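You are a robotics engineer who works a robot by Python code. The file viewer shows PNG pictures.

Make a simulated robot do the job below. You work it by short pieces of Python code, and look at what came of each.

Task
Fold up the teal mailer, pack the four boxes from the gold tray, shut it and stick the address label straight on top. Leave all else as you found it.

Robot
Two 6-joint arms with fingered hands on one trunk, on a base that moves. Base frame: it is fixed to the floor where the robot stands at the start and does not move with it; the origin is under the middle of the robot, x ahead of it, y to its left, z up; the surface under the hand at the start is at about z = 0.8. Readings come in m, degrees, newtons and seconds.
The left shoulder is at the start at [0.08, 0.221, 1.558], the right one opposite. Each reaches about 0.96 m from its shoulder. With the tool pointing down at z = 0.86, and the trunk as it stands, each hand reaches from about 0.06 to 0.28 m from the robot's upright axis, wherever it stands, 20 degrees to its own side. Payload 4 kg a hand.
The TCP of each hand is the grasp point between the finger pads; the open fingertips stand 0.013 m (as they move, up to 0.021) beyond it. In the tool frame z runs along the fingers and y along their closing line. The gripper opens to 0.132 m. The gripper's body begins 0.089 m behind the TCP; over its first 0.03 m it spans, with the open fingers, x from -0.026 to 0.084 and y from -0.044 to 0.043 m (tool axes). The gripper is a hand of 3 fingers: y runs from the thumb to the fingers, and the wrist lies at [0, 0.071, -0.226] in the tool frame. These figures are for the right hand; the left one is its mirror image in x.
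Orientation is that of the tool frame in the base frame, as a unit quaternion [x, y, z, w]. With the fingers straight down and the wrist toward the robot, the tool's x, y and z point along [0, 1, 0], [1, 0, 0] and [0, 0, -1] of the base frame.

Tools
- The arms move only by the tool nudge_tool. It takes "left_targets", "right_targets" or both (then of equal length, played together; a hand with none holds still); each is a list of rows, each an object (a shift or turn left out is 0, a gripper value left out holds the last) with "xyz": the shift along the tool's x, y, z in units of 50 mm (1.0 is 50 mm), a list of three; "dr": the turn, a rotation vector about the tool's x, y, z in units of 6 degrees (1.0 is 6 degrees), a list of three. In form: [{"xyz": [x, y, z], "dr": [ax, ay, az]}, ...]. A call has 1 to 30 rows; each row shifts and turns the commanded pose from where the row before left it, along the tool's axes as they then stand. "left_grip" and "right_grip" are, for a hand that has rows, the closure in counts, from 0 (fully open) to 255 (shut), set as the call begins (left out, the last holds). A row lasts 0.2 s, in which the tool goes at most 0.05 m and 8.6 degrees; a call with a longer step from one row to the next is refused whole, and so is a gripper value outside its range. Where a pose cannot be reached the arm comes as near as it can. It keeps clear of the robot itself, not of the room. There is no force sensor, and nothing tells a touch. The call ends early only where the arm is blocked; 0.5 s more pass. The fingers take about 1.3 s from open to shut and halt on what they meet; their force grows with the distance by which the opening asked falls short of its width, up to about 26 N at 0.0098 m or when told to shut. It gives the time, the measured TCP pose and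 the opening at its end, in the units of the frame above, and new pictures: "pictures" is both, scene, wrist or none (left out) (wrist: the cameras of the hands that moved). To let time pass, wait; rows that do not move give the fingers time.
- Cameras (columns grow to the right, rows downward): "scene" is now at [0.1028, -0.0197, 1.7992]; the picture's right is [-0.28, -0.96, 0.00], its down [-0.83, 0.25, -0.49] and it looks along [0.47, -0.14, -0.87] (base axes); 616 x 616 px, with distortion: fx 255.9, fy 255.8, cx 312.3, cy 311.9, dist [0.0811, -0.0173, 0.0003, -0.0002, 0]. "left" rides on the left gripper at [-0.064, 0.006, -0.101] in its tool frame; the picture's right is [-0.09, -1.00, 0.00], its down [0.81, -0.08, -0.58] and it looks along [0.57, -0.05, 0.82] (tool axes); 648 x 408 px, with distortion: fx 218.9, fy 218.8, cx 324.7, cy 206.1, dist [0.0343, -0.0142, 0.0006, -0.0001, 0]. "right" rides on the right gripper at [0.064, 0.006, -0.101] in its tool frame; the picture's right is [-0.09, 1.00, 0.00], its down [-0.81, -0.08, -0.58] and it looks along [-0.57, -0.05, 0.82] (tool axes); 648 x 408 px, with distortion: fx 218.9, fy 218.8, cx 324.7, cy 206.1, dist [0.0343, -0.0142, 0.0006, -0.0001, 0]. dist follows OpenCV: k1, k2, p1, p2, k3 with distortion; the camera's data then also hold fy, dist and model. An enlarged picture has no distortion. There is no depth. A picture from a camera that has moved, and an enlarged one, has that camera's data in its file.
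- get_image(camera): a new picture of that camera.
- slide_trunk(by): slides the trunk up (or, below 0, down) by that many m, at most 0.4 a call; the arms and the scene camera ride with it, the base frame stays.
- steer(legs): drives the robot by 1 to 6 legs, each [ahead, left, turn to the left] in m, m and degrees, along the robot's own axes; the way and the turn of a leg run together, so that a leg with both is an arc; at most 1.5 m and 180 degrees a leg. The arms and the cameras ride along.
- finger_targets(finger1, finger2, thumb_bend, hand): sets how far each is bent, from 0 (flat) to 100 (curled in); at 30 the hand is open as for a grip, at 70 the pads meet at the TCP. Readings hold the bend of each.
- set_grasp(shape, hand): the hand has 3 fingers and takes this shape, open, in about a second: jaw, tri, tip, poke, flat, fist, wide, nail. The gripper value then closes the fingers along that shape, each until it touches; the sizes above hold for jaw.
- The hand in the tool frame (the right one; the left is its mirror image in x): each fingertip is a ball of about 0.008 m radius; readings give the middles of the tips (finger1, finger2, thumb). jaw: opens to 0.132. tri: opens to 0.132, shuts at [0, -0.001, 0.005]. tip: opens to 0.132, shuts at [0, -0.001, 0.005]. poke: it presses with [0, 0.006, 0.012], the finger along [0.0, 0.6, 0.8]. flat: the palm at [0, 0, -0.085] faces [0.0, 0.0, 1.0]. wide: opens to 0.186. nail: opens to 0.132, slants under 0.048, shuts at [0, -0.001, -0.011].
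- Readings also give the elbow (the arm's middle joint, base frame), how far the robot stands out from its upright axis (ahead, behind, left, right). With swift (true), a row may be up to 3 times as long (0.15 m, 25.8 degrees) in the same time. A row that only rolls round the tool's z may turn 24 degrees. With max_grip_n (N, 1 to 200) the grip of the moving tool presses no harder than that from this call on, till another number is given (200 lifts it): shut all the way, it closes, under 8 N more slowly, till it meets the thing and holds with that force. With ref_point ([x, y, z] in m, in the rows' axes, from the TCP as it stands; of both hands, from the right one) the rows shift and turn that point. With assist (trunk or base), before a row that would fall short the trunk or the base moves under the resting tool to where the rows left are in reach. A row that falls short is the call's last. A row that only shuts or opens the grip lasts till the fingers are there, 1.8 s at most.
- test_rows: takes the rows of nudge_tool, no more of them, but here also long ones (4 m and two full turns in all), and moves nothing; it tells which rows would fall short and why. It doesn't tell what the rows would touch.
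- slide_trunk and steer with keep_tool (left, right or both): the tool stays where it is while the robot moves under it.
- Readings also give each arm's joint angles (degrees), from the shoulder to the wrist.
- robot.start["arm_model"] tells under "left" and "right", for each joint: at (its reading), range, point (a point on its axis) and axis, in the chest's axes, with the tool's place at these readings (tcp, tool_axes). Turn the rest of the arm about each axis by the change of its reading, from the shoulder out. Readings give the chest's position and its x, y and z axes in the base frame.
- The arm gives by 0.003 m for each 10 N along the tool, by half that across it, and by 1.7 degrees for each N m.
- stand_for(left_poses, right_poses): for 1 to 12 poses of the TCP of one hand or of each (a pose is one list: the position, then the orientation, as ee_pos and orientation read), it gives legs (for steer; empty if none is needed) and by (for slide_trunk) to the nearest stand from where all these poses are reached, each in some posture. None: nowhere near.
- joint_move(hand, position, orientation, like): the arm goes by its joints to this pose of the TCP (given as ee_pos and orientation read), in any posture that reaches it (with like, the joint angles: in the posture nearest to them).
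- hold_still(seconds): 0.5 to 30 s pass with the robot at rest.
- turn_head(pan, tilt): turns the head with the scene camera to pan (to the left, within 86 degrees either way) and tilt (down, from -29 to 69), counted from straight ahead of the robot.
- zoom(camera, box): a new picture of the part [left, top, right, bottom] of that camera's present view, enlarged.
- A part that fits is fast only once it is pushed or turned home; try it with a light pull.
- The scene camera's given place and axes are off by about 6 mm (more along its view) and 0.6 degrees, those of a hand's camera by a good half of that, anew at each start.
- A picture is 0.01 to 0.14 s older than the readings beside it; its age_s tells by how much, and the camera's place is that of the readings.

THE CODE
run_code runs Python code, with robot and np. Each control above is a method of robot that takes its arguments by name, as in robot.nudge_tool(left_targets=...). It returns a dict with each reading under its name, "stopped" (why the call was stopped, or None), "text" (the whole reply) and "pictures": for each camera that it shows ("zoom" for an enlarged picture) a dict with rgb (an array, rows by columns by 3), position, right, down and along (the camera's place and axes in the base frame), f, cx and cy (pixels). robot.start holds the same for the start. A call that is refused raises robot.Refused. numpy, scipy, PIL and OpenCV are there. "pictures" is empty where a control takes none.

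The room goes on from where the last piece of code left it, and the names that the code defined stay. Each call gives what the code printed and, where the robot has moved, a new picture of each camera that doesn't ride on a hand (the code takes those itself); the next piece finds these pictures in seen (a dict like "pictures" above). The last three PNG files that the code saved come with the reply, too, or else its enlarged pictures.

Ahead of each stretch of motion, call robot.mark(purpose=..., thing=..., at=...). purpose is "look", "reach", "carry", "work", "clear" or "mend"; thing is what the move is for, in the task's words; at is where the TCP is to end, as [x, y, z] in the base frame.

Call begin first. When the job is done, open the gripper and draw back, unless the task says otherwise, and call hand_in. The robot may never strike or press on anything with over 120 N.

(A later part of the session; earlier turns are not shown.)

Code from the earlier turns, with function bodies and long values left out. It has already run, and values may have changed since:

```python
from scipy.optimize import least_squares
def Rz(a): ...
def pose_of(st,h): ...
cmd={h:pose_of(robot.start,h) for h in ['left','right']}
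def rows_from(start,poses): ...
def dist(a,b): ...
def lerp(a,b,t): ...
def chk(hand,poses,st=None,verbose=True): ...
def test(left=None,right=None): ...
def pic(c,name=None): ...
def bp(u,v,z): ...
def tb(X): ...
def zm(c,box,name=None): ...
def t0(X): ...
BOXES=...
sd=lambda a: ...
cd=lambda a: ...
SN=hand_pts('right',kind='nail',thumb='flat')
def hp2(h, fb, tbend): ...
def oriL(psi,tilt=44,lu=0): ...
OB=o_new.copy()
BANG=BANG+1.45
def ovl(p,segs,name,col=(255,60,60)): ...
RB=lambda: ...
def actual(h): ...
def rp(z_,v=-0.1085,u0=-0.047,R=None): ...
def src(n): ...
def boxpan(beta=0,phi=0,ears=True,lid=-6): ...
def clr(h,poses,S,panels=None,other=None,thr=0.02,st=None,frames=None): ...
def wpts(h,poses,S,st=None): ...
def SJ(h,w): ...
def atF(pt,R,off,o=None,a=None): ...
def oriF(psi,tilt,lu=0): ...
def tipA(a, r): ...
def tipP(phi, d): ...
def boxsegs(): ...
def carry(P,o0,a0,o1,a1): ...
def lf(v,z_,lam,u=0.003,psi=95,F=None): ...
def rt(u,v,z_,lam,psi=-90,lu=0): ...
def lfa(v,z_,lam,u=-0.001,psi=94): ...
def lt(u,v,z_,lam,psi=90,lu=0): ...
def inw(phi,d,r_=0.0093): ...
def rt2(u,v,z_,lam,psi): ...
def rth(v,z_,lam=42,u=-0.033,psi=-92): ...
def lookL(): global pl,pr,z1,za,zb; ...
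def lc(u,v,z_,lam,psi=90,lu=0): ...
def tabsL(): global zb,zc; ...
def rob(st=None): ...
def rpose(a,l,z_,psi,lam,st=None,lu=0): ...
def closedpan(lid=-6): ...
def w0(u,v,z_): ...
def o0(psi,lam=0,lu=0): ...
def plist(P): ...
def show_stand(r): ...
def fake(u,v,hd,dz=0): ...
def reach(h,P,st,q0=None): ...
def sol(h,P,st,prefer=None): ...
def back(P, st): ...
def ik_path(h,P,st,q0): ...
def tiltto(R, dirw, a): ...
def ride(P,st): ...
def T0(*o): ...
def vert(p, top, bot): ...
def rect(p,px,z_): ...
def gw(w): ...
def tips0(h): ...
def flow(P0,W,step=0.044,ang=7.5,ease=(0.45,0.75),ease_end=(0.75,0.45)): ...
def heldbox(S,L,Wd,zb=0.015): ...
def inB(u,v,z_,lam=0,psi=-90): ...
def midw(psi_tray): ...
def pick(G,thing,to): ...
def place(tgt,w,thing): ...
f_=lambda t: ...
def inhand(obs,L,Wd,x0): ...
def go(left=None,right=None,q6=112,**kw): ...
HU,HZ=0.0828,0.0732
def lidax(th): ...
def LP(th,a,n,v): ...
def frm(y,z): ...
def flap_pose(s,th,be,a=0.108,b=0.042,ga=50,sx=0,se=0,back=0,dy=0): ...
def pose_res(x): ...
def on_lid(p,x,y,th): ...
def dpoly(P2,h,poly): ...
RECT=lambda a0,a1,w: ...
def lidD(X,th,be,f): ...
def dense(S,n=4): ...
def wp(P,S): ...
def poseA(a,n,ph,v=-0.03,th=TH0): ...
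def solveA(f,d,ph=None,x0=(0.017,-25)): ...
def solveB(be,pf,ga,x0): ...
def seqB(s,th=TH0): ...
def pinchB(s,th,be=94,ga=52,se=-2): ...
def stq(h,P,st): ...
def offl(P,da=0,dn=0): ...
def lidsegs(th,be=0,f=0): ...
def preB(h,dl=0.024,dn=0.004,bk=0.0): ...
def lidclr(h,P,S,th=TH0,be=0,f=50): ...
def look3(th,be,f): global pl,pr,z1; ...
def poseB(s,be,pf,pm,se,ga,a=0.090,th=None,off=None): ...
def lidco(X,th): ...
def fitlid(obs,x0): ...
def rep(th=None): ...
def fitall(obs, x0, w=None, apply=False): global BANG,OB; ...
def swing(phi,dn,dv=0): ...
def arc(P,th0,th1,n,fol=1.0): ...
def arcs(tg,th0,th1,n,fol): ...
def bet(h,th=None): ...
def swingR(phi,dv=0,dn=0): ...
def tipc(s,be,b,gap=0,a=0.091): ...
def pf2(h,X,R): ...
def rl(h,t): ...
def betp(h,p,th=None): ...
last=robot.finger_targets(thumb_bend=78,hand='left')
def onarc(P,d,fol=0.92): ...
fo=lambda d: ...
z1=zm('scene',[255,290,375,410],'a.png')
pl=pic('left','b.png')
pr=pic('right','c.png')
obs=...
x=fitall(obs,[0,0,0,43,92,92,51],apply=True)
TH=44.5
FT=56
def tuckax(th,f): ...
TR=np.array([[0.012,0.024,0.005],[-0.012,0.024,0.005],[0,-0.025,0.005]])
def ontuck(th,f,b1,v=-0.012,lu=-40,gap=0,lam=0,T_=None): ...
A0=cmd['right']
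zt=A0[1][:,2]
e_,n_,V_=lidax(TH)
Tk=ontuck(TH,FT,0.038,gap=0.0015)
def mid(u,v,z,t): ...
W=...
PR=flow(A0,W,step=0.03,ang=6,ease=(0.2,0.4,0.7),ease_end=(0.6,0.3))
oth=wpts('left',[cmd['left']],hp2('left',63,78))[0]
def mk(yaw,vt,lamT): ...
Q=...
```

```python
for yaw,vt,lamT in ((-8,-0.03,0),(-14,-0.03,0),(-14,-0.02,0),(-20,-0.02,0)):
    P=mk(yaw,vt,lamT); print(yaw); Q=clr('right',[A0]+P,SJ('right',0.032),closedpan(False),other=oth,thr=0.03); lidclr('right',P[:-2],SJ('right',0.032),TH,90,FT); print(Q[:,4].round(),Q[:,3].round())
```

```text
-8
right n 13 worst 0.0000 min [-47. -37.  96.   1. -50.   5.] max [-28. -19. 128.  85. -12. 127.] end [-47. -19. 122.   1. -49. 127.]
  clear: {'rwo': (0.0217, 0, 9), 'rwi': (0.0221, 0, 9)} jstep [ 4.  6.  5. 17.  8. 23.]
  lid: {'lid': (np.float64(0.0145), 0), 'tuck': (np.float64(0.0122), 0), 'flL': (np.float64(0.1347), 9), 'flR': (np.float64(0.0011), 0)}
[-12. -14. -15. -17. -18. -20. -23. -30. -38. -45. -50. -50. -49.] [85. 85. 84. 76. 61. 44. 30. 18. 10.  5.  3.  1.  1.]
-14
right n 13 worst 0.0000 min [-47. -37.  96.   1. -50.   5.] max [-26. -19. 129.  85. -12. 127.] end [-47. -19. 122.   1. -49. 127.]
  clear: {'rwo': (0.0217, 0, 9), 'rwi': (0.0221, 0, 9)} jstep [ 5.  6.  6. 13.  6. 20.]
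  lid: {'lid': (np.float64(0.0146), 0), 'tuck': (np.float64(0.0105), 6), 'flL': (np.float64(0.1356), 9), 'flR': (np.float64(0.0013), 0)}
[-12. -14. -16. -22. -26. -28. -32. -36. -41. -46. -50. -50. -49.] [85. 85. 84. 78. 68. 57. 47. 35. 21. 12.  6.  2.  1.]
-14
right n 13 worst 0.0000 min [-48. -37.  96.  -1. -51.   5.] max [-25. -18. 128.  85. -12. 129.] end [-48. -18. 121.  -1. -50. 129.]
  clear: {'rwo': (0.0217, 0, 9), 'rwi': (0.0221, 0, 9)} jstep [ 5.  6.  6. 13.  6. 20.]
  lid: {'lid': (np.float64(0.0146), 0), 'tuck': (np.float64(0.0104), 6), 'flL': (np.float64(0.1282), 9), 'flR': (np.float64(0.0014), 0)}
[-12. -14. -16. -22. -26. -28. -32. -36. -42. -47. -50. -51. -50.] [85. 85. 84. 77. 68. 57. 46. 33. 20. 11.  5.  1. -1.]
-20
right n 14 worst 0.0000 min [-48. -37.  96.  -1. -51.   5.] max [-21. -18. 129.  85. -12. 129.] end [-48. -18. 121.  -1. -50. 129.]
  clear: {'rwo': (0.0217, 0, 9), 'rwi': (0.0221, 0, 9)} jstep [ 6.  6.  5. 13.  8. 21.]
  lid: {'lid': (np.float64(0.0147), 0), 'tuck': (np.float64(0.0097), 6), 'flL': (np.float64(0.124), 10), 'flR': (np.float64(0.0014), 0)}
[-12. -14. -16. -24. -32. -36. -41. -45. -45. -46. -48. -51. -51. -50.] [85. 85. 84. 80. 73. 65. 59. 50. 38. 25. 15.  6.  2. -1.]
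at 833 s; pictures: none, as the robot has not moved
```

```python
VT=-0.025
PR=mk(-14,VT,0)
robot.mark(purpose='reach',thing='front tuck of the mailer lid',at=list(map(float,PR[-1][0])))
r=go(right=[lerp(A0,PR[0],0.4)]+PR,right_grip=gw(0.032),max_grip_n=200); rep(); print(last['right_fingertips'])
z1=zm('scene',[255,290,375,410],'a.png'); pl=pic('left','b.png'); pr=pic('right','c.png')
```

```text
left [0.634  0.2136 0.9161] err [ 1.9 -0.2  0.4] 0.5deg w 0.005 bend [64.0, 63.0, 80.0] q [-3.7, -25.0, 0.0, 94.1, 101.2, -38.5, -8.4]
right [0.5213 0.1444 0.9887] err [-1.   1.8  0. ] 0.3deg w 0.0325 bend [60.0, 60.0, 60.0] q [-48.3, -18.6, 0.0, 122.4, -1.7, -49.8, 129.3]
t 836.8 stopped None
left (array([1.8, 0.7, 0.4]), array([ 0.27, -0.33,  0.31])) [64.0, 63.0, 80.0] 0.005 
    [0.0988 0.0369 0.0904] [[0.0999, 0.0248, 0.1079], [0.0881, 0.0464, 0.1094], [0.1012, 0.0382, 0.0926]]
right (array([-1.8,  1.1,  0. ]), array([-0.23, -0.1 , -0.16])) [60.0, 60.0, 60.0] 0.0325 
    [ 0.1971  0.0317 -0.0239] [[0.191, 0.0202, -0.0486], [0.1933, 0.0449, -0.0473], [0.1928, 0.0322, 0.0001]]
[[0.0121, 0.0247, 0.0051], [-0.0127, 0.0234, 0.0051], [0.0, -0.024, 0.0042]]
at 837 s; pictures: scene, a.png, b.png, c.png
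```

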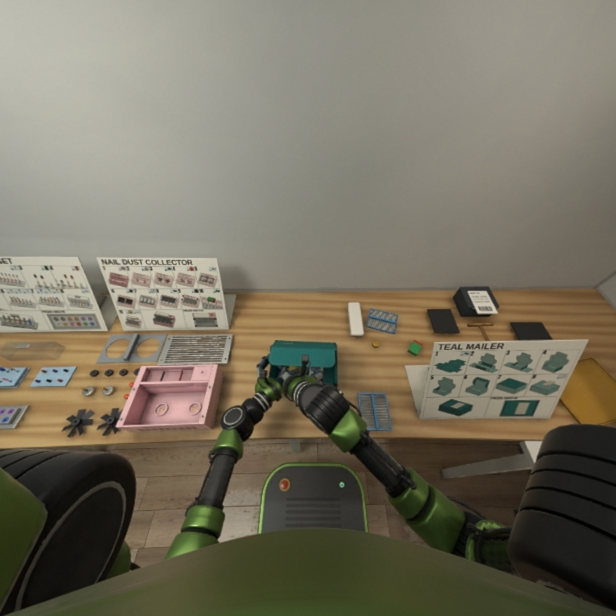

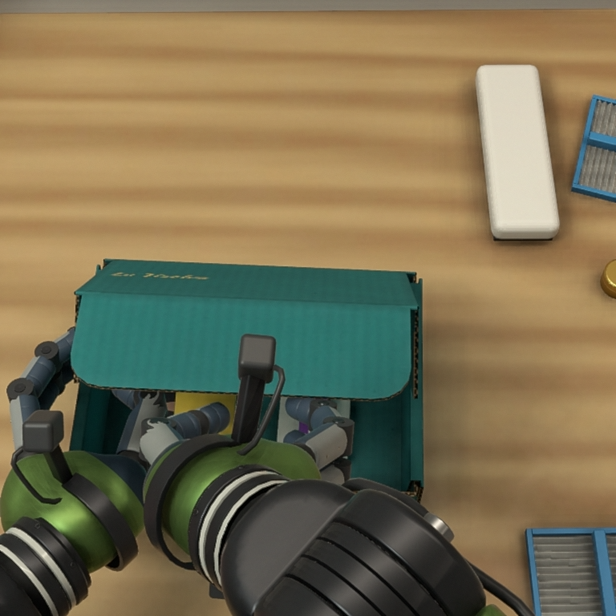

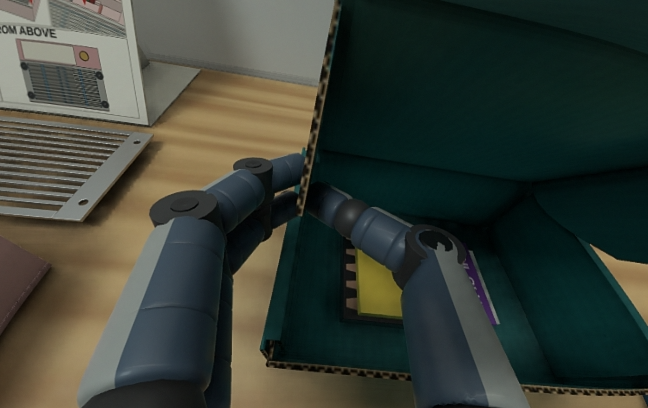

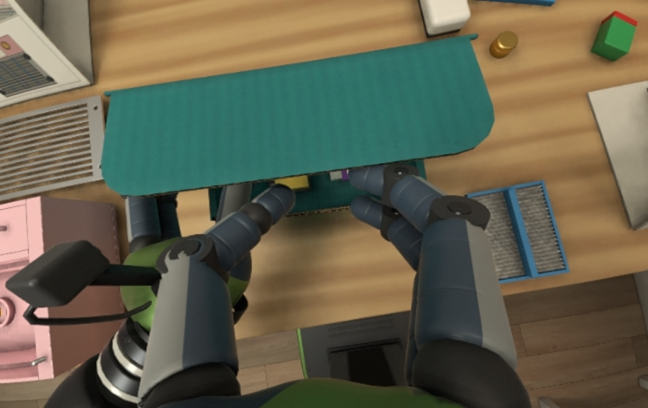

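```python
obs=[(z1,(76,293),('l',0.150,0.108)),(z1,(417,306),('l',0.150,-0.108)),(z1,(422,279),('b',0.0765,-0.1195,0.0765)),(z1,(97,266),('b',0.0765,0.1195,0.0765)),(z1,(424,484),('b',-0.0765,-0.1195,0.0765)),
(pr,(105,93),('l',0.150,0.108)),(pr,(478,36),('l',0.150,-0.108)),(pl,(261,340),('b',-0.0765,0.1195,0.0765)),
(z1,(200,391),('L',('t',0.0655,0.06),('t',0.0655,-0.06))),(pr,(300,174),('L',('t',0.0655,0.06),('t',0.0655,-0.06))),(pl,(300,212),('L',('f',1,0.141,0.003),('f',1,0.119,0.064))),(z1,(415,395),('L',('f',-1,0.141,0.003),('f',-1,0.119,0.064)))]
x=fitall(obs,[0,0,0,57,92,90,55],apply=True); TH=x[3]; FT=x[6]; rep(); print(BANG,t0(OB))
ovl(z1,lidsegs(TH,90,FT)+boxsegs()[:1],'a.png'); ovl(pl,lidsegs(TH,90,FT)+boxsegs()[5:7],'b.png'); zl=zm('left',[480,150,648,320],'c.png')
```

```text
[ 4.8 -8.4  2.5 53.7 86.8 87.2 49.1] [[-2, -1], [2, 2], [0, 0], [0, -1], [-1, 0], [2, -1], [-3, 0], [2, 2], [-2, 0], [2, 0], [0, 0], [0, 0]]
left (array([1.8, 0.6, 0.4]), array([ 0.26, -0.34,  0.31])) [64.0, 63.0, 80.0] 0.005 
    [0.0918 0.0526 0.0995] [[0.0944, 0.0402, 0.1167], [0.0792, 0.0595, 0.1184], [0.094, 0.0542, 0.1019]]
right (array([-1.7,  1.2,  0. ]), array([-0.23, -0.09, -0.16])) [60.0, 60.0, 60.0] 0.0325 
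    [ 0.1926  0.0673 -0.0117] [[0.1891, 0.0558, -0.0369], [0.1874, 0.0805, -0.0348], [0.1877, 0.0662, 0.0121]]
-25.710370769779157 [[-0.0132 -0.0288  0.    ]]
at 837 s; pictures: a.png, b.png, c.png
```

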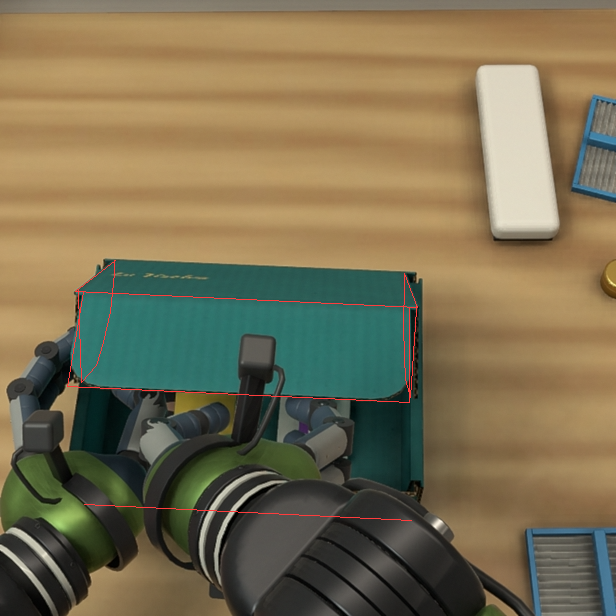

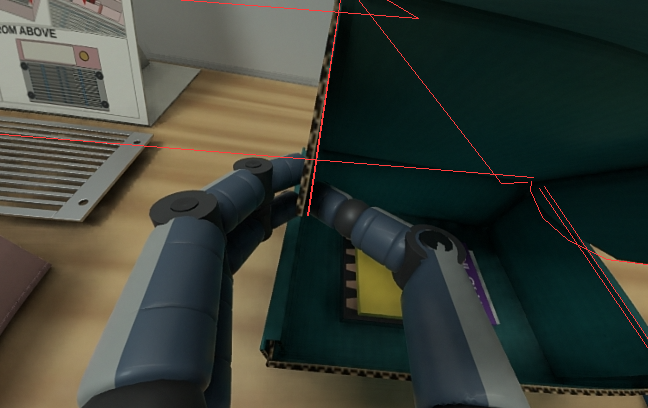

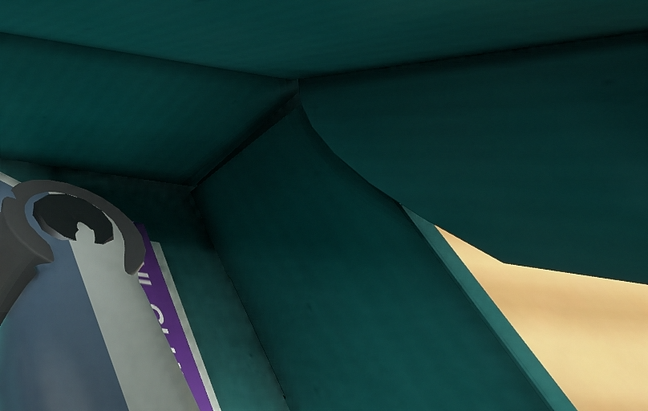

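```python
A0=cmd['right']; Tk0=ontuck(TH,FT,0.037,v=VT,gap=0.003); Tk=ontuck(TH-2.5,FT+5,0.037,v=VT)
p0=tb(A0[0]); pk=tb(Tk0[0]); print(p0,pk,tb(Tk[0]))
W=[(bp(p0[0]-0.017,p0[1]-0.002,p0[2]+0.003),A0[1]),(bp(p0[0]-0.015,p0[1]-0.006,p0[2]+0.028),lerp(A0,Tk,0.5)[1]),(bp(pk[0]-0.012,VT,pk[2]+0.017),Tk[1]),(bp(pk[0],VT,pk[2]+0.003),Tk[1]),Tk]
PR=flow(A0,W,step=0.02,ang=6,ease=(0.5,0.8),ease_end=(0.7,0.4))
oth=wpts('left',[cmd['left']],hp2('left',63,78))[0]
Q=clr('right',[A0]+PR,SJ('right',0.032),closedpan(False),other=oth,thr=0.04)
for p in PR: lidclr('right',[p],SJ('right',0.032),TH,90,FT)
```

```text
[-0.0837 -0.0129  0.1887] [-0.0528 -0.025   0.2223] [-0.0617 -0.025   0.2082]
right n 9 worst 0.0000 min [-50. -20. 122.  -2. -59. 116.] max [-39. -16. 129.  10. -49. 130.] end [-40. -17. 124.   9. -54. 117.]
  clear: {} jstep [3. 2. 3. 4. 3. 5.]
  lid: {'lid': (np.float64(0.067), 0), 'tuck': (np.float64(0.0034), 0), 'flL': (np.float64(0.1106), 0), 'flR': (np.float64(0.0888), 0)}
  lid: {'lid': (np.float64(0.0742), 0), 'tuck': (np.float64(0.0088), 0), 'flL': (np.float64(0.1192), 0), 'flR': (np.float64(0.0959), 0)}
  lid: {'lid': (np.float64(0.0759), 0), 'tuck': (np.float64(0.0182), 0), 'flL': (np.float64(0.1281), 0), 'flR': (np.float64(0.1006), 0)}
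  lid: {'lid': (np.float64(0.0692), 0), 'tuck': (np.float64(0.0194), 0), 'flL': (np.float64(0.1284), 0), 'flR': (np.float64(0.0955), 0)}
  lid: {'lid': (np.float64(0.0596), 0), 'tuck': (np.float64(0.019), 0), 'flL': (np.float64(0.1235), 0), 'flR': (np.float64(0.0875), 0)}
  lid: {'lid': (np.float64(0.0414), 0), 'tuck': (np.float64(0.0077), 0), 'flL': (np.float64(0.1131), 0), 'flR': (np.float64(0.0736), 0)}
  lid: {'lid': (np.float64(0.0358), 0), 'tuck': (np.float64(-0.0054), 0), 'flL': (np.float64(0.1102), 0), 'flR': (np.float64(0.0689), 0)}
  lid: {'lid': (np.float64(0.0376), 0), 'tuck': (np.float64(-0.009), 0), 'flL': (np.float64(0.1108), 0), 'flR': (np.float64(0.0695), 0)}
at 837 s; pictures: none, as the robot has not moved
```

```python
W[1]=(W[1][0]+[0,0,0.004],W[1][1]); W[2]=(W[2][0]+[0,0,0.005],W[2][1])
PR=flow(A0,W,step=0.022,ang=6,ease=(0.5,0.8),ease_end=(0.7,0.4))
r=go(right=PR); rep()
z1=zm('scene',[255,290,375,410],'a.png'); pl=pic('left','b.png'); pr=pic('right','c.png')
```

```text
left [0.6339 0.2138 0.9156] err [ 1.8 -0.  -0.1] 0.6deg w 0.005 bend [64.0, 62.0, 80.0] q [-3.7, -25.0, 0.0, 94.1, 101.3, -38.5, -8.5]
right [0.535  0.1224 1.0095] err [-1.9  0.3  1.3] 0.2deg w 0.0322 bend [60.0, 60.0, 60.0] q [-41.1, -17.8, 0.0, 125.0, 8.5, -53.9, 117.3]
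t 839.1 stopped None
left (array([ 1.6,  0.8, -0.1]), array([ 0.28, -0.33,  0.47])) [64.0, 62.0, 80.0] 0.005 
    [0.0915 0.053  0.0997] [[0.0941, 0.0407, 0.1169], [0.079, 0.06, 0.1186], [0.0937, 0.0546, 0.102]]
right (array([-1.9, -0.6,  1.3]), array([-0.13,  0.12, -0.04])) [60.0, 60.0, 60.0] 0.0322 
    [ 0.1965  0.0374 -0.0256] [[0.1916, 0.0248, -0.0505], [0.1906, 0.0497, -0.049], [0.1922, 0.0371, -0.0016]]
at 839 s; pictures: scene, a.png, b.png, c.png
```

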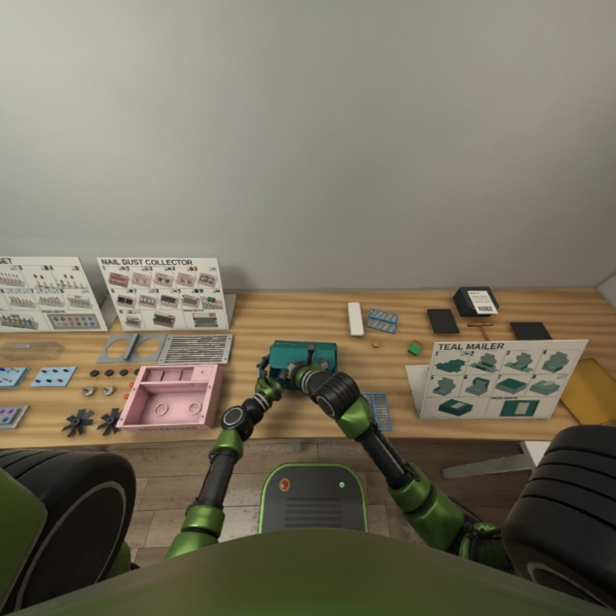

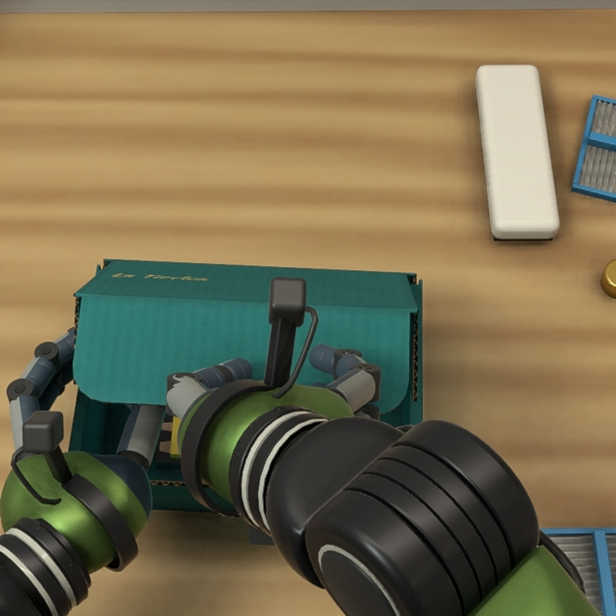

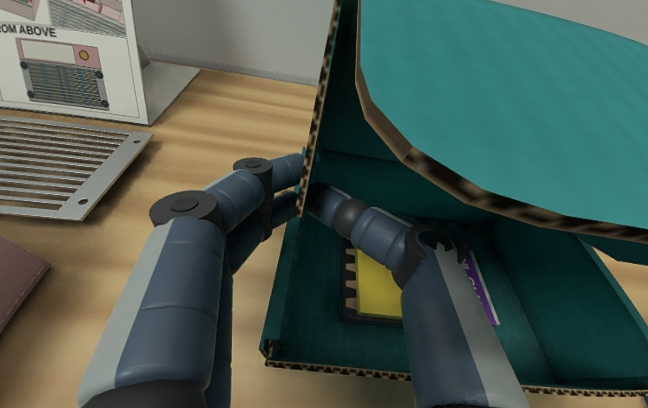

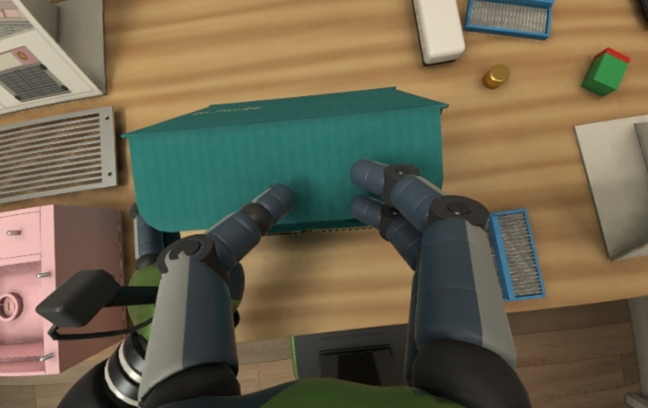

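```python
WL=0.04; SL=SJ('left',WL); Sd,sf,st_=dense(SL)
def backD(P):
    X=wp(P,Sd); Y=tb(X[:,:3]); a=np.array([0.0765,0.0]); b=np.array([HU+0.0003,HZ]); q=Y[:,[0,2]]; t=np.clip((q-a)@(b-a)/((b-a)@(b-a)),0,1)
    d=np.linalg.norm(q-a-t[:,None]*(b-a),axis=1)-X[:,3]-0.00125; return d,Y
def backstop(v,z,lam,lu,gap=0.001):
    def mkp(x): return (bp(x[0],v,z),Rz(x[1])@oriL(90,lam,lu))
    s=least_squares(lambda x:[backD(mkp(x))[0][sf].min()-gap,backD(mkp(x))[0][st_].min()-gap],[0.115,5],x_scale=[0.01,5]); P=mkp(s.x); d,Y=backD(P)
    print('u,yaw',s.x.round(4),'contacts',Y[sf][d[sf].argmin()].round(3),Y[st_][d[st_].argmin()].round(3)); return P
for lam,lu in ((0,-12),(10,-12),(10,-18),(20,-15)):
    BS=backstop(-0.02,0.052,lam,lu); print(sol('left',BS,last)); lidclr('left',[BS],SL,TH,90,62)
```

```text
Traceback (most recent call last):
  File "code456", line 7, in backstop
    s=least_squares(lambda x:[backD(mkp(x))[0][sf].min()-gap,backD(mkp(x))[0][st_].min()-gap],[0.115,5],x_scale=[0.01,5]); P=mkp(s.x); d,Y=backD(P)
  File "code456", line 7, in <lambda>
    s=least_squares(lambda x:[backD(mkp(x))[0][sf].min()-gap,backD(mkp(x))[0][st_].min()-gap],[0.115,5],x_scale=[0.01,5]); P=mkp(s.x); d,Y=backD(P)
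                              ~~~~~^^^^^^^^
  File "code456", line 3, in backD
    X=wp(P,Sd); Y=tb(X[:,:3]); a=np.array([0.0765,0.0]); b=np.array([HU+0.0003,HZ]); q=Y[:,[0,2]]; t=np.clip((q-a)@(b-a)/((b-a)@(b-a)),0,1)
                  ~~^^^^^^^^^
  File "code22", line 16, in tb
    def tb(X): return Rz(-BANG)@(np.array(X)-OB)
                      ~~~~~~~~~^^~~~~~~~~~~~~~~~
ValueError: matmul: Input operand 1 has a mismatch in its core dimension 0, with gufunc signature (n?,k),(k,m?)->(n?,m?) (size 111 is different from 3)
at 839 s; pictures: none, as the robot has not moved
```

```python
tbs=lambda X:(np.atleast_2d(X)-OB)@Rz(BANG)
def backD(P):
    X=wp(P,Sd); Y=tbs(X[:,:3]); a=np.array([0.0765,0.0]); b=np.array([HU+0.0003,HZ]); q=Y[:,[0,2]]; t=np.clip((q-a)@(b-a)/((b-a)@(b-a)),0,1)
    d=np.linalg.norm(q-a-t[:,None]*(b-a),axis=1)-X[:,3]-0.00125; return d,Y
for lam,lu in ((0,-12),(10,-12),(10,-18),(20,-15)):
    BS=backstop(-0.02,0.052,lam,lu); print(sol('left',BS,last)); lidclr('left',[BS],SL,TH,90,62)
```

```text
u,yaw [ 0.1068 -7.7004] contacts [0.095 0.028 0.077] [ 0.095 -0.065  0.079]
[[-15, 21, 62, 41, -73, 81], [-15, 21, 62, -139, 73, -99]]
  lid: {'lid': (np.float64(0.0013), 0), 'tuck': (np.float64(0.0145), 0), 'flL': (np.float64(0.0628), 0), 'flR': (np.float64(0.0257), 0)}
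u,yaw [ 0.1056 -8.5232] contacts [0.096 0.036 0.076] [ 0.095 -0.057  0.077]
[[-11, 22, 58, 52, -76, 73], [-11, 22, 58, -128, 76, -107]]
  lid: {'lid': (np.float64(0.0013), 0), 'tuck': (np.float64(0.0177), 0), 'flL': (np.float64(0.0477), 0), 'flR': (np.float64(0.0347), 0)}
u,yaw [ 0.1087 -8.6425] contacts [0.096 0.038 0.078] [ 0.094 -0.057  0.079]
[[-11, 19, 62, 53, -73, 68], [-11, 19, 62, -127, 73, -112]]
  lid: {'lid': (np.float64(-0.0024), 0), 'tuck': (np.float64(0.0066), 0), 'flL': (np.float64(0.0307), 0), 'flR': (np.float64(0.0344), 0)}
u,yaw [ 0.1059 -9.0811] contacts [0.096 0.044 0.079] [ 0.094 -0.05   0.076]
[[-7, 23, 51, 63, -80, 61], [-7, 23, 51, -117, 80, -119]]
  lid: {'lid': (np.float64(0.0013), 0), 'tuck': (np.float64(0.0173), 0), 'flL': (np.float64(0.0366), 0), 'flR': (np.float64(0.0445), 0)}
at 839 s; pictures: none, as the robot has not moved
```

```python
BS=backstop(-0.02,0.052,10,-12,gap=0.0015); L0=cmd['left']; zt=L0[1][:,2]; e_,n_,V_=lidax(TH); print(tb(L0[0]))
def midL(u,v,z,t): return (bp(u,v,z),lerp(L0,BS,t)[1])
pb=tb(BS[0])
W=[(L0[0]+0.006*V_-0.003*zt,L0[1]),midL(-0.055,0.112,0.125,0.0),midL(-0.066,0.160,0.135,0.1),midL(-0.01,0.192,0.155,0.35),midL(0.08,0.165,0.16,0.65),midL(0.128,0.07,0.135,0.9),midL(0.122,-0.008,0.09,1),BS]
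PL=flow(L0,W,step=0.038,ang=7,ease=(0.12,0.35,0.7),ease_end=(0.6,0.3)); PL=[lerp(L0,PL[0],0.4)]+PL; n=len(PL)
tt=np.clip((np.arange(n)-5)/6,0,1); Tk2=ontuck(46,70,0.0365,v=VT)
PR=[lerp(cmd['right'],Tk2,t*t*(3-2*t)) for t in tt]
oth=wpts('right',PR,SJ('right',0.032))
Q=clr('left',PL,SL,closedpan(False),other=oth,thr=0.045); print(Q[:,3:].round().T)
for i,p in enumerate(PL): print(i,tb(p[0]).round(3),end=''); lidclr('left',[p],SL,TH-7.5*tt[i],90,62+8*tt[i])
```

```text
u,yaw [ 0.1061 -8.5165] contacts [0.097 0.036 0.076] [ 0.095 -0.057  0.077]
[-0.0157  0.0989  0.1157]
left n 19 worst 0.0000 min [-11. -31.  58.  51. -90.  -8.] max [ 23.  23. 109. 100. -40.  77.] end [-11.  22.  58.  52. -76.  72.]
  clear: {'bench': (0.0319, 18, 9), 'fw': (0.0379, 0, 16), 'bw': (0.0014, 18, 20), 'lid': (-0.049, 16, 32), 'flapR': (0.0299, 18, 22), 'flapL': (-0.0131, 12, 14), 'rwi': (0.0431, 18, 22), 'floor': (0.0363, 18, 9), 'outer+1': (0.0192, 0, 9), 'inner+1': (0.0229, 0, 9)} jstep [14.  8.  8. 11. 13. 13.]
[[100. 100.  99.  99.  88.  78.  70.  65.  60.  57.  55.  53.  52.  51.  51.  51.  51.  52.  52.]
 [-40. -41. -42. -43. -57. -67. -72. -79. -83. -86. -88. -90. -89. -88. -86. -84. -80. -78. -76.]
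 [ -7.  -7.  -7.  -8.   0.  12.  25.  36.  45.  54.  62.  68.  72.  74.  76.  77.  76.  74.  72.]]
0 [-0.016  0.1    0.116]  lid: {'lid': (np.float64(0.0404), 0), 'tuck': (np.float64(0.0221), 0), 'flL': (np.float64(0.0115), 0), 'flR': (np.float64(0.1403), 0)}
1 [-0.018  0.103  0.116]  lid: {'lid': (np.float64(0.0412), 0), 'tuck': (np.float64(0.0236), 0), 'flL': (np.float64(0.0138), 0), 'flR': (np.float64(0.1427), 0)}
2 [-0.027  0.109  0.119]  lid: {'lid': (np.float64(0.0476), 0), 'tuck': (np.float64(0.0344), 0), 'flL': (np.float64(0.018), 0), 'flR': (np.float64(0.1499), 0)}
3 [-0.052  0.11   0.124]  lid: {'lid': (np.float64(0.0644), 0), 'tuck': (np.float64(0.0362), 0), 'flL': (np.float64(0.0189), 0), 'flR': (np.float64(0.1565), 0)}
4 [-0.065  0.142  0.131]  lid: {'lid': (np.float64(0.0714), 0), 'tuck': (np.float64(0.034), 0), 'flL': (np.float64(0.0118), 0), 'flR': (np.float64(0.1922), 0)}
5 [-0.061  0.164  0.138]  lid: {'lid': (np.float64(0.0695), 0), 'tuck': (np.float64(0.025), 0), 'flL': (np.float64(0.0242), 0), 'flR': (np.float64(0.2145), 0)}
6 [-0.037  0.178  0.148]  lid: {'lid': (np.float64(0.0518), 0), 'tuck': (np.float64(0.012), 0), 'flL': (np.float64(0.0294), 0), 'flR': (np.float64(0.226), 0)}
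7 [-0.011  0.191  0.155]  lid: {'lid': (np.float64(0.0361), 0), 'tuck': (np.float64(0.0259), 0), 'flL': (np.float64(0.0331), 0), 'flR': (np.float64(0.2373), 0)}
8 [0.019 0.195 0.157]  lid: {'lid': (np.float64(0.0257), 0), 'tuck': (np.float64(0.0307), 0), 'flL': (np.float64(0.0274), 0), 'flR': (np.float64(0.2399), 0)}
9 [0.053 0.186 0.159]  lid: {'lid': (np.float64(0.0334), 0), 'tuck': (np.float64(0.0397), 0), 'flL': (np.float64(0.0334), 0), 'flR': (np.float64(0.234), 0)}
10 [0.08  0.166 0.16 ]  lid: {'lid': (np.float64(0.05), 0), 'tuck': (np.float64(0.0594), 0), 'flL': (np.float64(0.05), 0), 'flR': (np.float64(0.2209), 0)}
11 [0.095 0.136 0.156]  lid: {'lid': (np.float64(0.0553), 0), 'tuck': (np.float64(0.076), 0), 'flL': (np.float64(0.0553), 0), 'flR': (np.float64(0.198), 0)}
12 [0.111 0.104 0.147]  lid: {'lid': (np.float64(0.0552), 0), 'tuck': (np.float64(0.0832), 0), 'flL': (np.float64(0.0552), 0), 'flR': (np.float64(0.1737), 0)}
13 [0.126 0.073 0.136]  lid: {'lid': (np.float64(0.0534), 0), 'tuck': (np.float64(0.0862), 0), 'flL': (np.float64(0.0537), 0), 'flR': (np.float64(0.1509), 0)}
14 [0.134 0.041 0.123]  lid: {'lid': (np.float64(0.0497), 0), 'tuck': (np.float64(0.0896), 0), 'flL': (np.float64(0.0598), 0), 'flR': (np.float64(0.1246), 0)}
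15 [0.13  0.009 0.107]  lid: {'lid': (np.float64(0.0375), 0), 'tuck': (np.float64(0.0816), 0), 'flL': (np.float64(0.0652), 0), 'flR': (np.float64(0.0923), 0)}
16 [ 0.118 -0.012  0.081]  lid: {'lid': (np.float64(0.0193), 0), 'tuck': (np.float64(0.0591), 0), 'flL': (np.float64(0.0613), 0), 'flR': (np.float64(0.0596), 0)}
17 [ 0.11  -0.018  0.062]  lid: {'lid': (np.float64(0.0079), 0), 'tuck': (np.float64(0.0426), 0), 'flL': (np.float64(0.0571), 0), 'flR': (np.float64(0.0431), 0)}
18 [ 0.106 -0.02   0.052]  lid: {'lid': (np.float64(0.0018), 0), 'tuck': (np.float64(0.0354), 0), 'flL': (np.float64(0.0564), 0), 'flR': (np.float64(0.0359), 0)}
at 839 s; pictures: none, as the robot has not moved
```

```python
robot.mark(purpose='reach',thing='rear wall of the teal mailer',at=list(map(float,BS[0])))
r=go(left=PL,right=PR,left_grip=gw(WL),lim=0.3,max_grip_n=200); TH=46; rep()
z1=zm('scene',[255,290,375,410],'a.png'); pl=pic('left','b.png'); pr=pic('right','c.png')
```

```text
left [0.6048 0.2677 0.9288] err [-85.5 213.9  76.8] 62.6deg w 0.0402 bend [58.0, 57.0, 58.0] q [12.7, -31.7, 0.0, 101.6, 90.5, -54.3, -1.8]
right [0.5351 0.1223 1.0094] err [ 8.9 -5.  32.5] 0.2deg w 0.0323 bend [60.0, 60.0, 60.0] q [-41.0, -17.7, 0.0, 125.0, 8.5, -53.9, 117.3]
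t 840.8 stopped None
left (array([-169.8,  155.6,   76.8]), array([  0.69, -59.76,  18.51])) [58.0, 57.0, 58.0] 0.0402 
    [0.1418 0.0667 0.1356] [[0.1423, 0.0554, 0.1655], [0.1293, 0.0764, 0.1634], [0.1389, 0.063, 0.1064]]
right (array([10.2, -0.6, 32.5]), array([-0.13,  0.12, -0.04])) [60.0, 60.0, 60.0] 0.0323 
    [ 0.1995  0.0106 -0.0256] [[0.193, -0.0012, -0.0505], [0.1954, 0.0236, -0.049], [0.1953, 0.0109, -0.0016]]
at 841 s; pictures: scene, a.png, b.png, c.png
```

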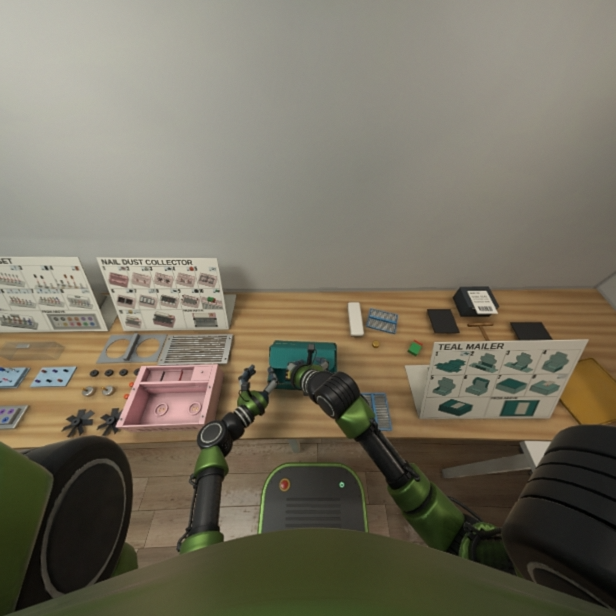

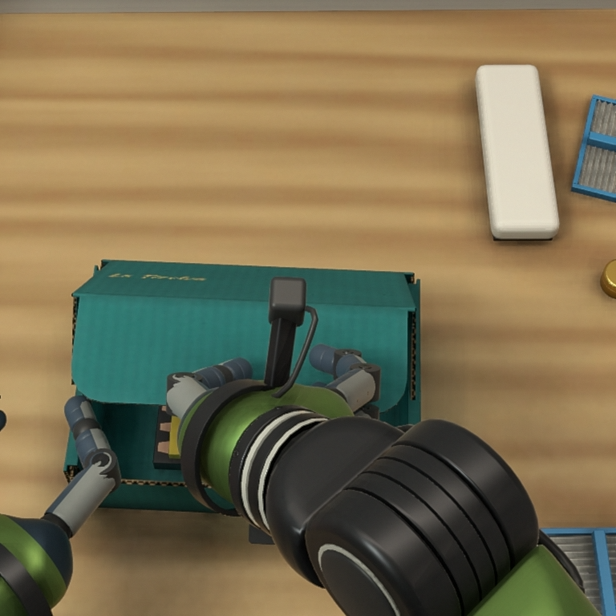

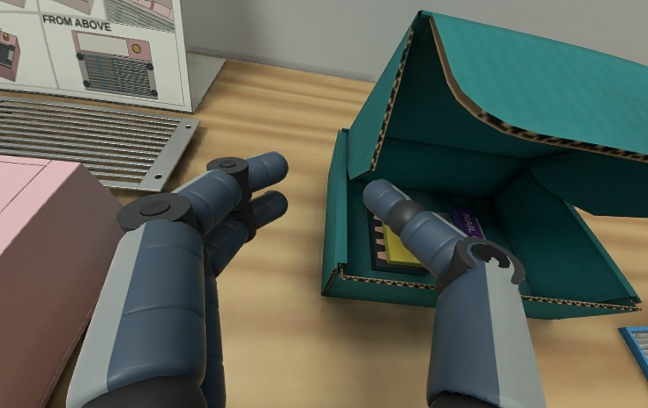

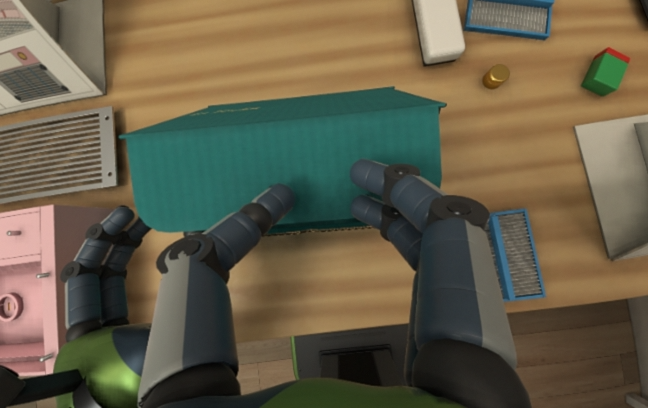

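```python
print(last['text'][:2500]); cmd['right']=PR[4]; cmd['left']=pose_of(last,'left'); TH=53.5
print(tb(cmd['left'][0]),tb(PL[4][0]),dist(cmd['left'],PL[4]))
```

```text
time: 840.8
left_ee_pos: [0.6048, 0.2677, 0.9288]
left_orientation: [0.147, 0.796, -0.149, 0.568]
left_grip_width: 0.0402
left_shape: jaw
left_bend: [58.0, 57.0, 58.0]
left_fingertips: [[-0.0125, 0.029, 0.0051], [0.0122, 0.0287, 0.0067], [0.0003, -0.0293, 0.004]]
left_joint angles: [12.7, -31.7, 0.0, 101.6, 90.5, -54.3, -1.8]
left_elbow: [0.1353, 0.477, 1.1467]
left hand out of reach, approached as far as the arm can: row 5 (row 5: the arm would meet the robot's body; short by 0.006 m and 0.0 degrees)
right_ee_pos: [0.5351, 0.1223, 1.0094]
right_orientation: [0.916, -0.209, 0.332, 0.077]
right_grip_width: 0.0323
right_shape: jaw
right_bend: [60.0, 60.0, 60.0]
right_fingertips: [[0.0122, 0.0249, 0.0057], [-0.0127, 0.0234, 0.0051], [0.0, -0.024, 0.0042]]
right_joint angles: [-41.0, -17.7, 0.0, 125.0, 8.5, -53.9, 117.3]
right_elbow: [0.0499, 0.016, 1.1159]
left joints allow a turn about the tool's z of: [270.0, -60.0]
right joints allow a turn about the tool's z of: [30.0, -80.0]
trunk travel left (down, up): [-0.738, 0.102]
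robot x, y, heading: [0.1385, 0.2782, -22.7]
stands out: [0.456, 0.29, 0.31, 0.349]
chest position: [0.1393, 0.2757, 1.4868]
chest axes: [[0.9221, -0.387, -0.0006], [0.387, 0.9221, 0.0], [0.0005, -0.0002, 1.0]]
head pan, tilt: [0.1, 55.1]
[-0.0637  0.1356  0.1288] [-0.0648  0.1419  0.1305] (np.float64(0.006553532584454774), np.float64(0.7872279891637242))
at 841 s; pictures: none, as the robot has not moved
```

```python
L0=cmd['left']
def midL(u,v,z,t): return (bp(u,v,z),lerp(L0,BS,t)[1])
W=[midL(-0.052,0.160,0.136,0.12),midL(-0.015,0.192,0.152,0.33),midL(0.08,0.165,0.16,0.65),midL(0.128,0.07,0.135,0.9),midL(0.122,-0.008,0.09,1),BS]
PL=flow(L0,W,step=0.04,ang=7,ease=(0.35,0.7),ease_end=(0.6,0.3)); n=len(PL)
tt=np.clip((np.arange(n)-1)/6,0,1); PR=[lerp(cmd['right'],Tk2,t*t*(3-2*t)) for t in tt]
test(left=PL,right=PR); e,Q=chk('left',PL); print(Q[:5].round())
for i,p in enumerate(PL[:8]): print(i,tb(p[0]).round(3),end=''); lidclr('left',[p],SL,TH-7.5*tt[i],90,62+8*tt[i])
```

```text
left hand would fall short: row 1, 2, 3, 4, 5 (row 1: the arm would meet the robot's body; short by 0.009 m and 2.0 degrees; another posture of the arm reaches the last pose; with assist the robot looks for a place from which the rows are in reach)
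left fingertips at the last pose, as now bent (base frame): [[0.718, 0.068, 0.844], [0.699, 0.082, 0.838], [0.675, 0.03, 0.852]]
right fingertips at the last pose, as now bent (base frame): [[0.526, 0.1, 0.981], [0.51, 0.109, 0.966], [0.539, 0.149, 0.974]]
left n 15 worst 0.0000 min [-11. -31.  58.  51. -90.   3.] max [ 24.  23. 109.  86. -58.  77.] end [-11.  22.  58.  52. -76.  72.]
[[ 15. -31. 103.  86. -58.   3.]
 [ 20. -29. 105.  78. -64.  12.]
 [ 23. -25. 108.  71. -71.  24.]
 [ 24. -19. 109.  65. -78.  35.]
 [ 21. -12. 107.  61. -83.  44.]]
0 [-0.061  0.144  0.131]  lid: {'lid': (np.float64(0.068), 0), 'tuck': (np.float64(0.0306), 0), 'flL': (np.float64(0.0087), 0), 'flR': (np.float64(0.1931), 0)}
1 [-0.053  0.158  0.135]  lid: {'lid': (np.float64(0.0631), 0), 'tuck': (np.float64(0.0209), 0), 'flL': (np.float64(0.015), 0), 'flR': (np.float64(0.2066), 0)}
2 [-0.037  0.176  0.144]  lid: {'lid': (np.float64(0.0527), 0), 'tuck': (np.float64(0.0112), 0), 'flL': (np.float64(0.0263), 0), 'flR': (np.float64(0.2233), 0)}
3 [-0.018  0.191  0.151]  lid: {'lid': (np.float64(0.0402), 0), 'tuck': (np.float64(0.025), 0), 'flL': (np.float64(0.0341), 0), 'flR': (np.float64(0.237), 0)}
4 [0.011 0.196 0.155]  lid: {'lid': (np.float64(0.0271), 0), 'tuck': (np.float64(0.0311), 0), 'flL': (np.float64(0.0291), 0), 'flR': (np.float64(0.2405), 0)}
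5 [0.047 0.188 0.158]  lid: {'lid': (np.float64(0.0313), 0), 'tuck': (np.float64(0.037), 0), 'flL': (np.float64(0.0313), 0), 'flR': (np.float64(0.2356), 0)}
6 [0.076 0.17  0.16 ]  lid: {'lid': (np.float64(0.0486), 0), 'tuck': (np.float64(0.0579), 0), 'flL': (np.float64(0.0486), 0), 'flR': (np.float64(0.2246), 0)}
7 [0.092 0.141 0.157]  lid: {'lid': (np.float64(0.0544), 0), 'tuck': (np.float64(0.0741), 0), 'flL': (np.float64(0.0544), 0), 'flR': (np.float64(0.2029), 0)}
at 841 s; pictures: scene
```

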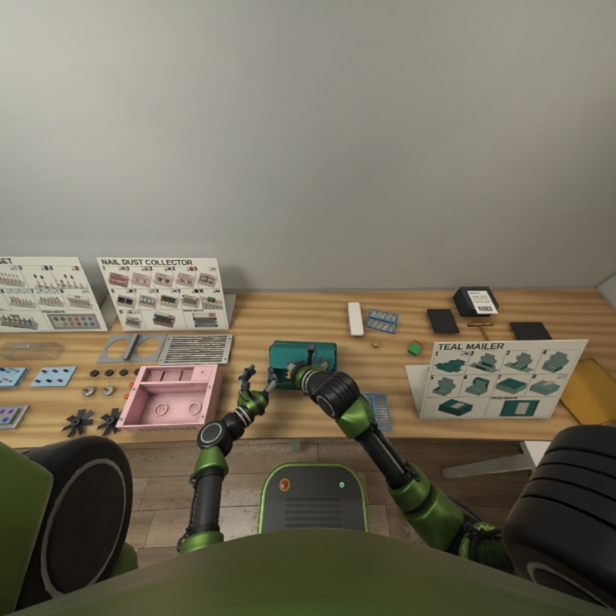

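```python
def mkL(yaw,vv):
    def midL(u,v,z,t,y): return (bp(u,v,z),Rz(yaw*y)@lerp(L0,BS,t)[1])
    W=[midL(-0.056,0.160,0.136,0.10,0.55),midL(-0.02,vv,0.155,0.33,1),midL(0.08,0.165,0.165,0.65,0.7),midL(0.128,0.07,0.135,0.9,0.15),midL(0.122,-0.008,0.09,1,0),BS]
    return flow(L0,W,step=0.04,ang=7,ease=(0.35,0.7),ease_end=(0.6,0.3))
for yaw,vv in ((12,0.192),(18,0.198)):
    PL=mkL(yaw,vv); n=len(PL); tt=np.clip((np.arange(n)-1)/6,0,1); PR=[lerp(cmd['right'],Tk2,t*t*(3-2*t)) for t in tt]
    print(robot.test_rows(left_targets=rows_from(cmd['left'],PL),right_targets=rows_from(cmd['right'],PR))['text'][:250]); e,Q=chk('left',PL); print(Q[:8,:2].round().T)
    D=[lidD(wp(p,Sd),TH-7.5*t,90,62+8*t) for p,t in zip(PL,tt)]; print([round(float(min(d[k].min() for k in d)),3) for d in D])
```

```text
left hand would fall short: row 1, 2, 3, 4 (row 1: the arm would meet the robot's body; short by 0.009 m and 2.0 degrees; another posture of the arm reaches the last pose; with assist the robot looks for a place from which the rows are in reach)
left
left n 15 worst 0.0000 min [-11. -31.  58.  51. -87.   2.] max [ 17.  23. 113.  88. -51.  77.] end [-11.  22.  58.  52. -76.  72.]
[[ 13.  14.  15.  17.  17.  14.  11.   8.]
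 [-31. -31. -29. -24. -17.  -9.  -1.   4.]]
[0.009, 0.016, 0.006, 0.018, 0.021, 0.034, 0.055, 0.059, 0.059, 0.052, 0.051, 0.039, 0.021, 0.008, 0.002]
every row is in reach
left fingertips at the last pose, as now bent (base frame): [[0.718, 0.068, 0.844], [0.699, 0.082, 0.838], [0.675, 0.03, 0.852]]
right fingertips at the last pose, as now bent (base frame): [[0.526, 0.1, 0.981], [0.51, 0.109, 0.
left n 16 worst 0.0000 min [-11. -32.  58.  50. -86.   1.] max [ 14.  23. 114.  89. -43.  77.] end [-11.  22.  58.  52. -76.  72.]
[[ 12.  10.  10.  13.  14.  13.  11.   9.]
 [-32. -32. -31. -28. -23. -15.  -7.  -1.]]
[0.009, 0.012, 0.005, 0.014, 0.025, 0.029, 0.047, 0.062, 0.061, 0.057, 0.052, 0.05, 0.039, 0.02, 0.008, 0.002]
at 841 s; pictures: scene
```

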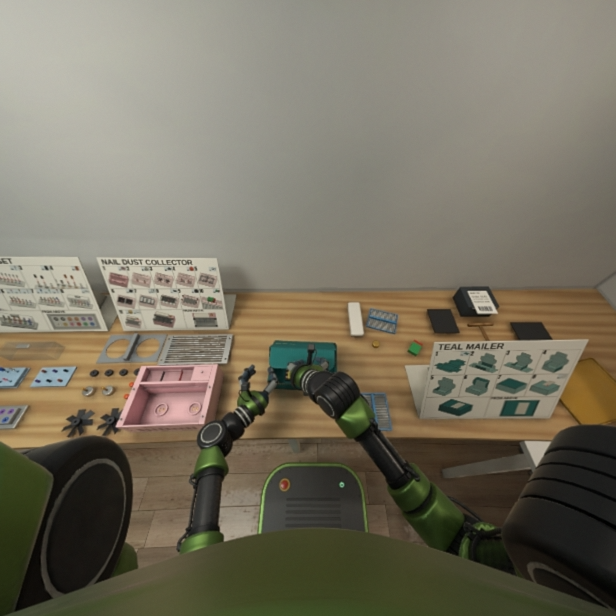

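```python
tt=np.clip((np.arange(n)-3)/7,0,1); PR=[lerp(cmd['right'],Tk2,t*t*(3-2*t)) for t in tt]
oth=wpts('right',PR,SJ('right',0.032)); Q=clr('left',PL,SL,None,other=oth,thr=0.045)
r=go(left=PL,right=PR,lim=0.3); TH=46; rep()
z1=zm('scene',[255,290,375,410],'a.png'); pl=pic('left','b.png'); pr=pic('right','c.png')
```

```text
left n 16 worst 0.0000 min [-11. -32.  58.  50. -86.   1.] max [ 14.  23. 114.  89. -43.  77.] end [-11.  22.  58.  52. -76.  72.]
  clear: {'bench': (0.0319, 15, 9)} jstep [ 4.  8.  9. 12.  8. 17.]
left [0.693  0.0533 0.8512] err [ 2.7 -0.5 -0.8] 0.2deg w 0.0401 bend [58.0, 58.0, 58.0] q [-11.1, 21.2, 0.0, 59.6, 51.8, -76.7, 73.4]
right [0.5263 0.1282 0.9776] err [0.1 0.9 0.7] 0.2deg w 0.0318 bend [60.0, 61.0, 60.0] q [-43.0, -19.8, 0.0, 121.4, 7.1, -48.0, 118.7]
t 844.6 stopped None
left (array([ 2.7,  0.7, -0.8]), array([0.16, 0.05, 0.17])) [58.0, 58.0, 58.0] 0.0401 
    [-0.0339 -0.0034 -0.0193] [[-0.0517, -0.0115, 0.006], [-0.0385, 0.009, 0.0084], [-0.0298, -0.0006, -0.0484]]
right (array([-0.3,  0.9,  0.7]), array([-0.13,  0.12, -0.04])) [60.0, 61.0, 60.0] 0.0318 
    [ 0.1839  0.0402 -0.0241] [[0.1774, 0.0284, -0.049], [0.1798, 0.0532, -0.0475], [0.1797, 0.0405, -0.0001]]
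at 845 s; pictures: scene, a.png, b.png, c.png
```

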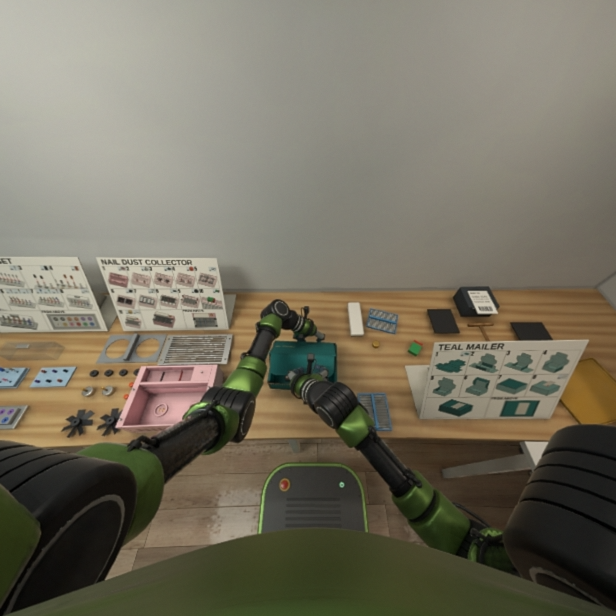

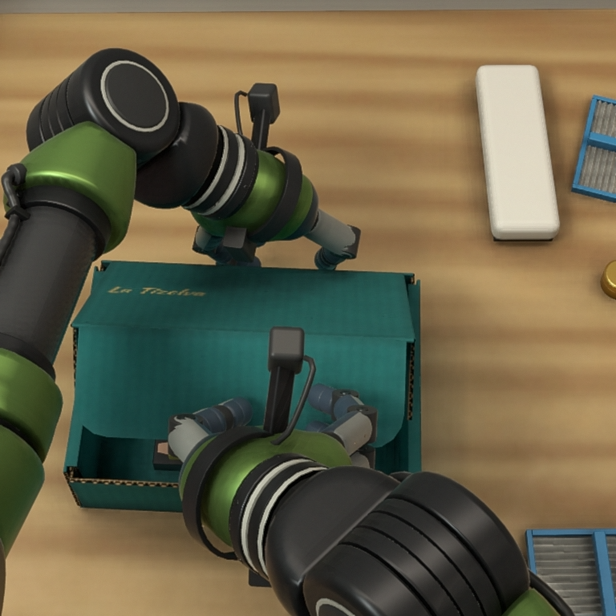

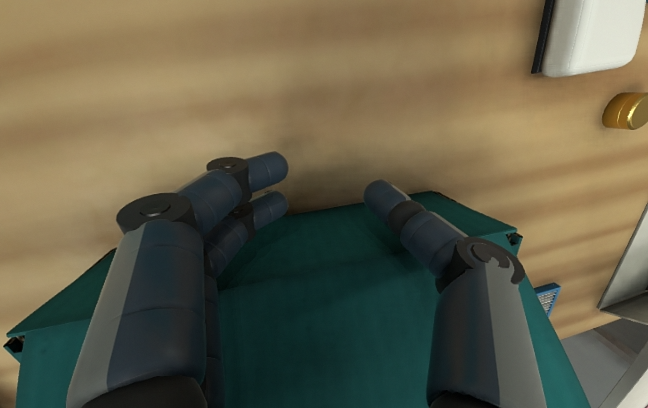

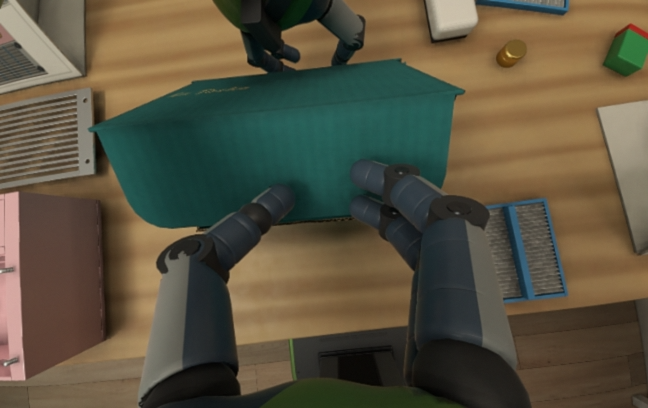

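```python
obs=[(z1,(72,324),('l',0.150,0.108)),(z1,(415,340),('l',0.150,-0.108)),(z1,(420,280),('b',0.0765,-0.1195,0.0765)),(z1,(94,267),('b',0.0765,0.1195,0.0765)),(z1,(64,467),('b',-0.0765,0.1195,0.0765)),(z1,(78,507),('b',-0.0778,0.1185,0)),
(pr,(88,129),('l',0.150,0.108)),(pr,(466,91),('l',0.150,-0.108)),(pl,(432,191),('b',0.0778,-0.1185,0)),
(z1,(140,438),('L',('t',0.0655,0.06),('t',0.0655,-0.06))),(pr,(320,219),('L',('t',0.0655,0.06),('t',0.0655,-0.06))),(pr,(190,227),('L',('t',0.0655,0.06),('t',0.0655,-0.06)))]
x=fitall(obs,[0,0,0,46,90,90,70],apply=True); TH=x[3]; FT=x[6]; rep(); print(BANG,t0(OB))
d,Y=backD(actual('left')); print('gap',d[sf].min(),d[st_].min())
def tuckco(h='right',th=None,f=None):
    th=TH if th is None else th; f=FT if f is None else f
    t,m=tuckax(th,f); P,R=actual(h); C=LP(th,0.150,0,0); return [(round(float((P+R@np.array(k)-C)@t),4),round(float((P+R@np.array(k)-C)@m-0.0093),4)) for k in last[h+'_fingertips']]
print(tuckco())
ovl(pr,lidsegs(TH,90,FT),'c.png')
```

```text
[-1.1  1.2  0.  46.3 90.  90.  61. ] [[-1, 1], [0, 1], [0, 1], [1, 0], [0, 2], [2, 2], [3, -2], [-4, 0], [-2, 1], [3, 0], [2, 0], [0, 0]]
left (array([ 2.7,  0.7, -0.8]), array([0.16, 0.05, 0.17])) [58.0, 58.0, 58.0] 0.0401 
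    [-0.0346 -0.0044 -0.0206] [[-0.0524, -0.0126, 0.0047], [-0.0393, 0.008, 0.0071], [-0.0306, -0.0016, -0.0497]]
right (array([-0.3,  0.9,  0.7]), array([-0.13,  0.12, -0.04])) [60.0, 61.0, 60.0] 0.0318 
    [ 0.183   0.0404 -0.0253] [[0.1765, 0.0286, -0.0502], [0.1788, 0.0534, -0.0488], [0.1787, 0.0407, -0.0013]]
-25.689745915993136 [[-0.0142 -0.0275  0.    ]]
gap 0.0049392567228847455 0.004842106183043585
[(0.0379, 0.0001), (0.0606, -0.01), (0.0495, -0.0039)]
at 845 s; pictures: c.png
```

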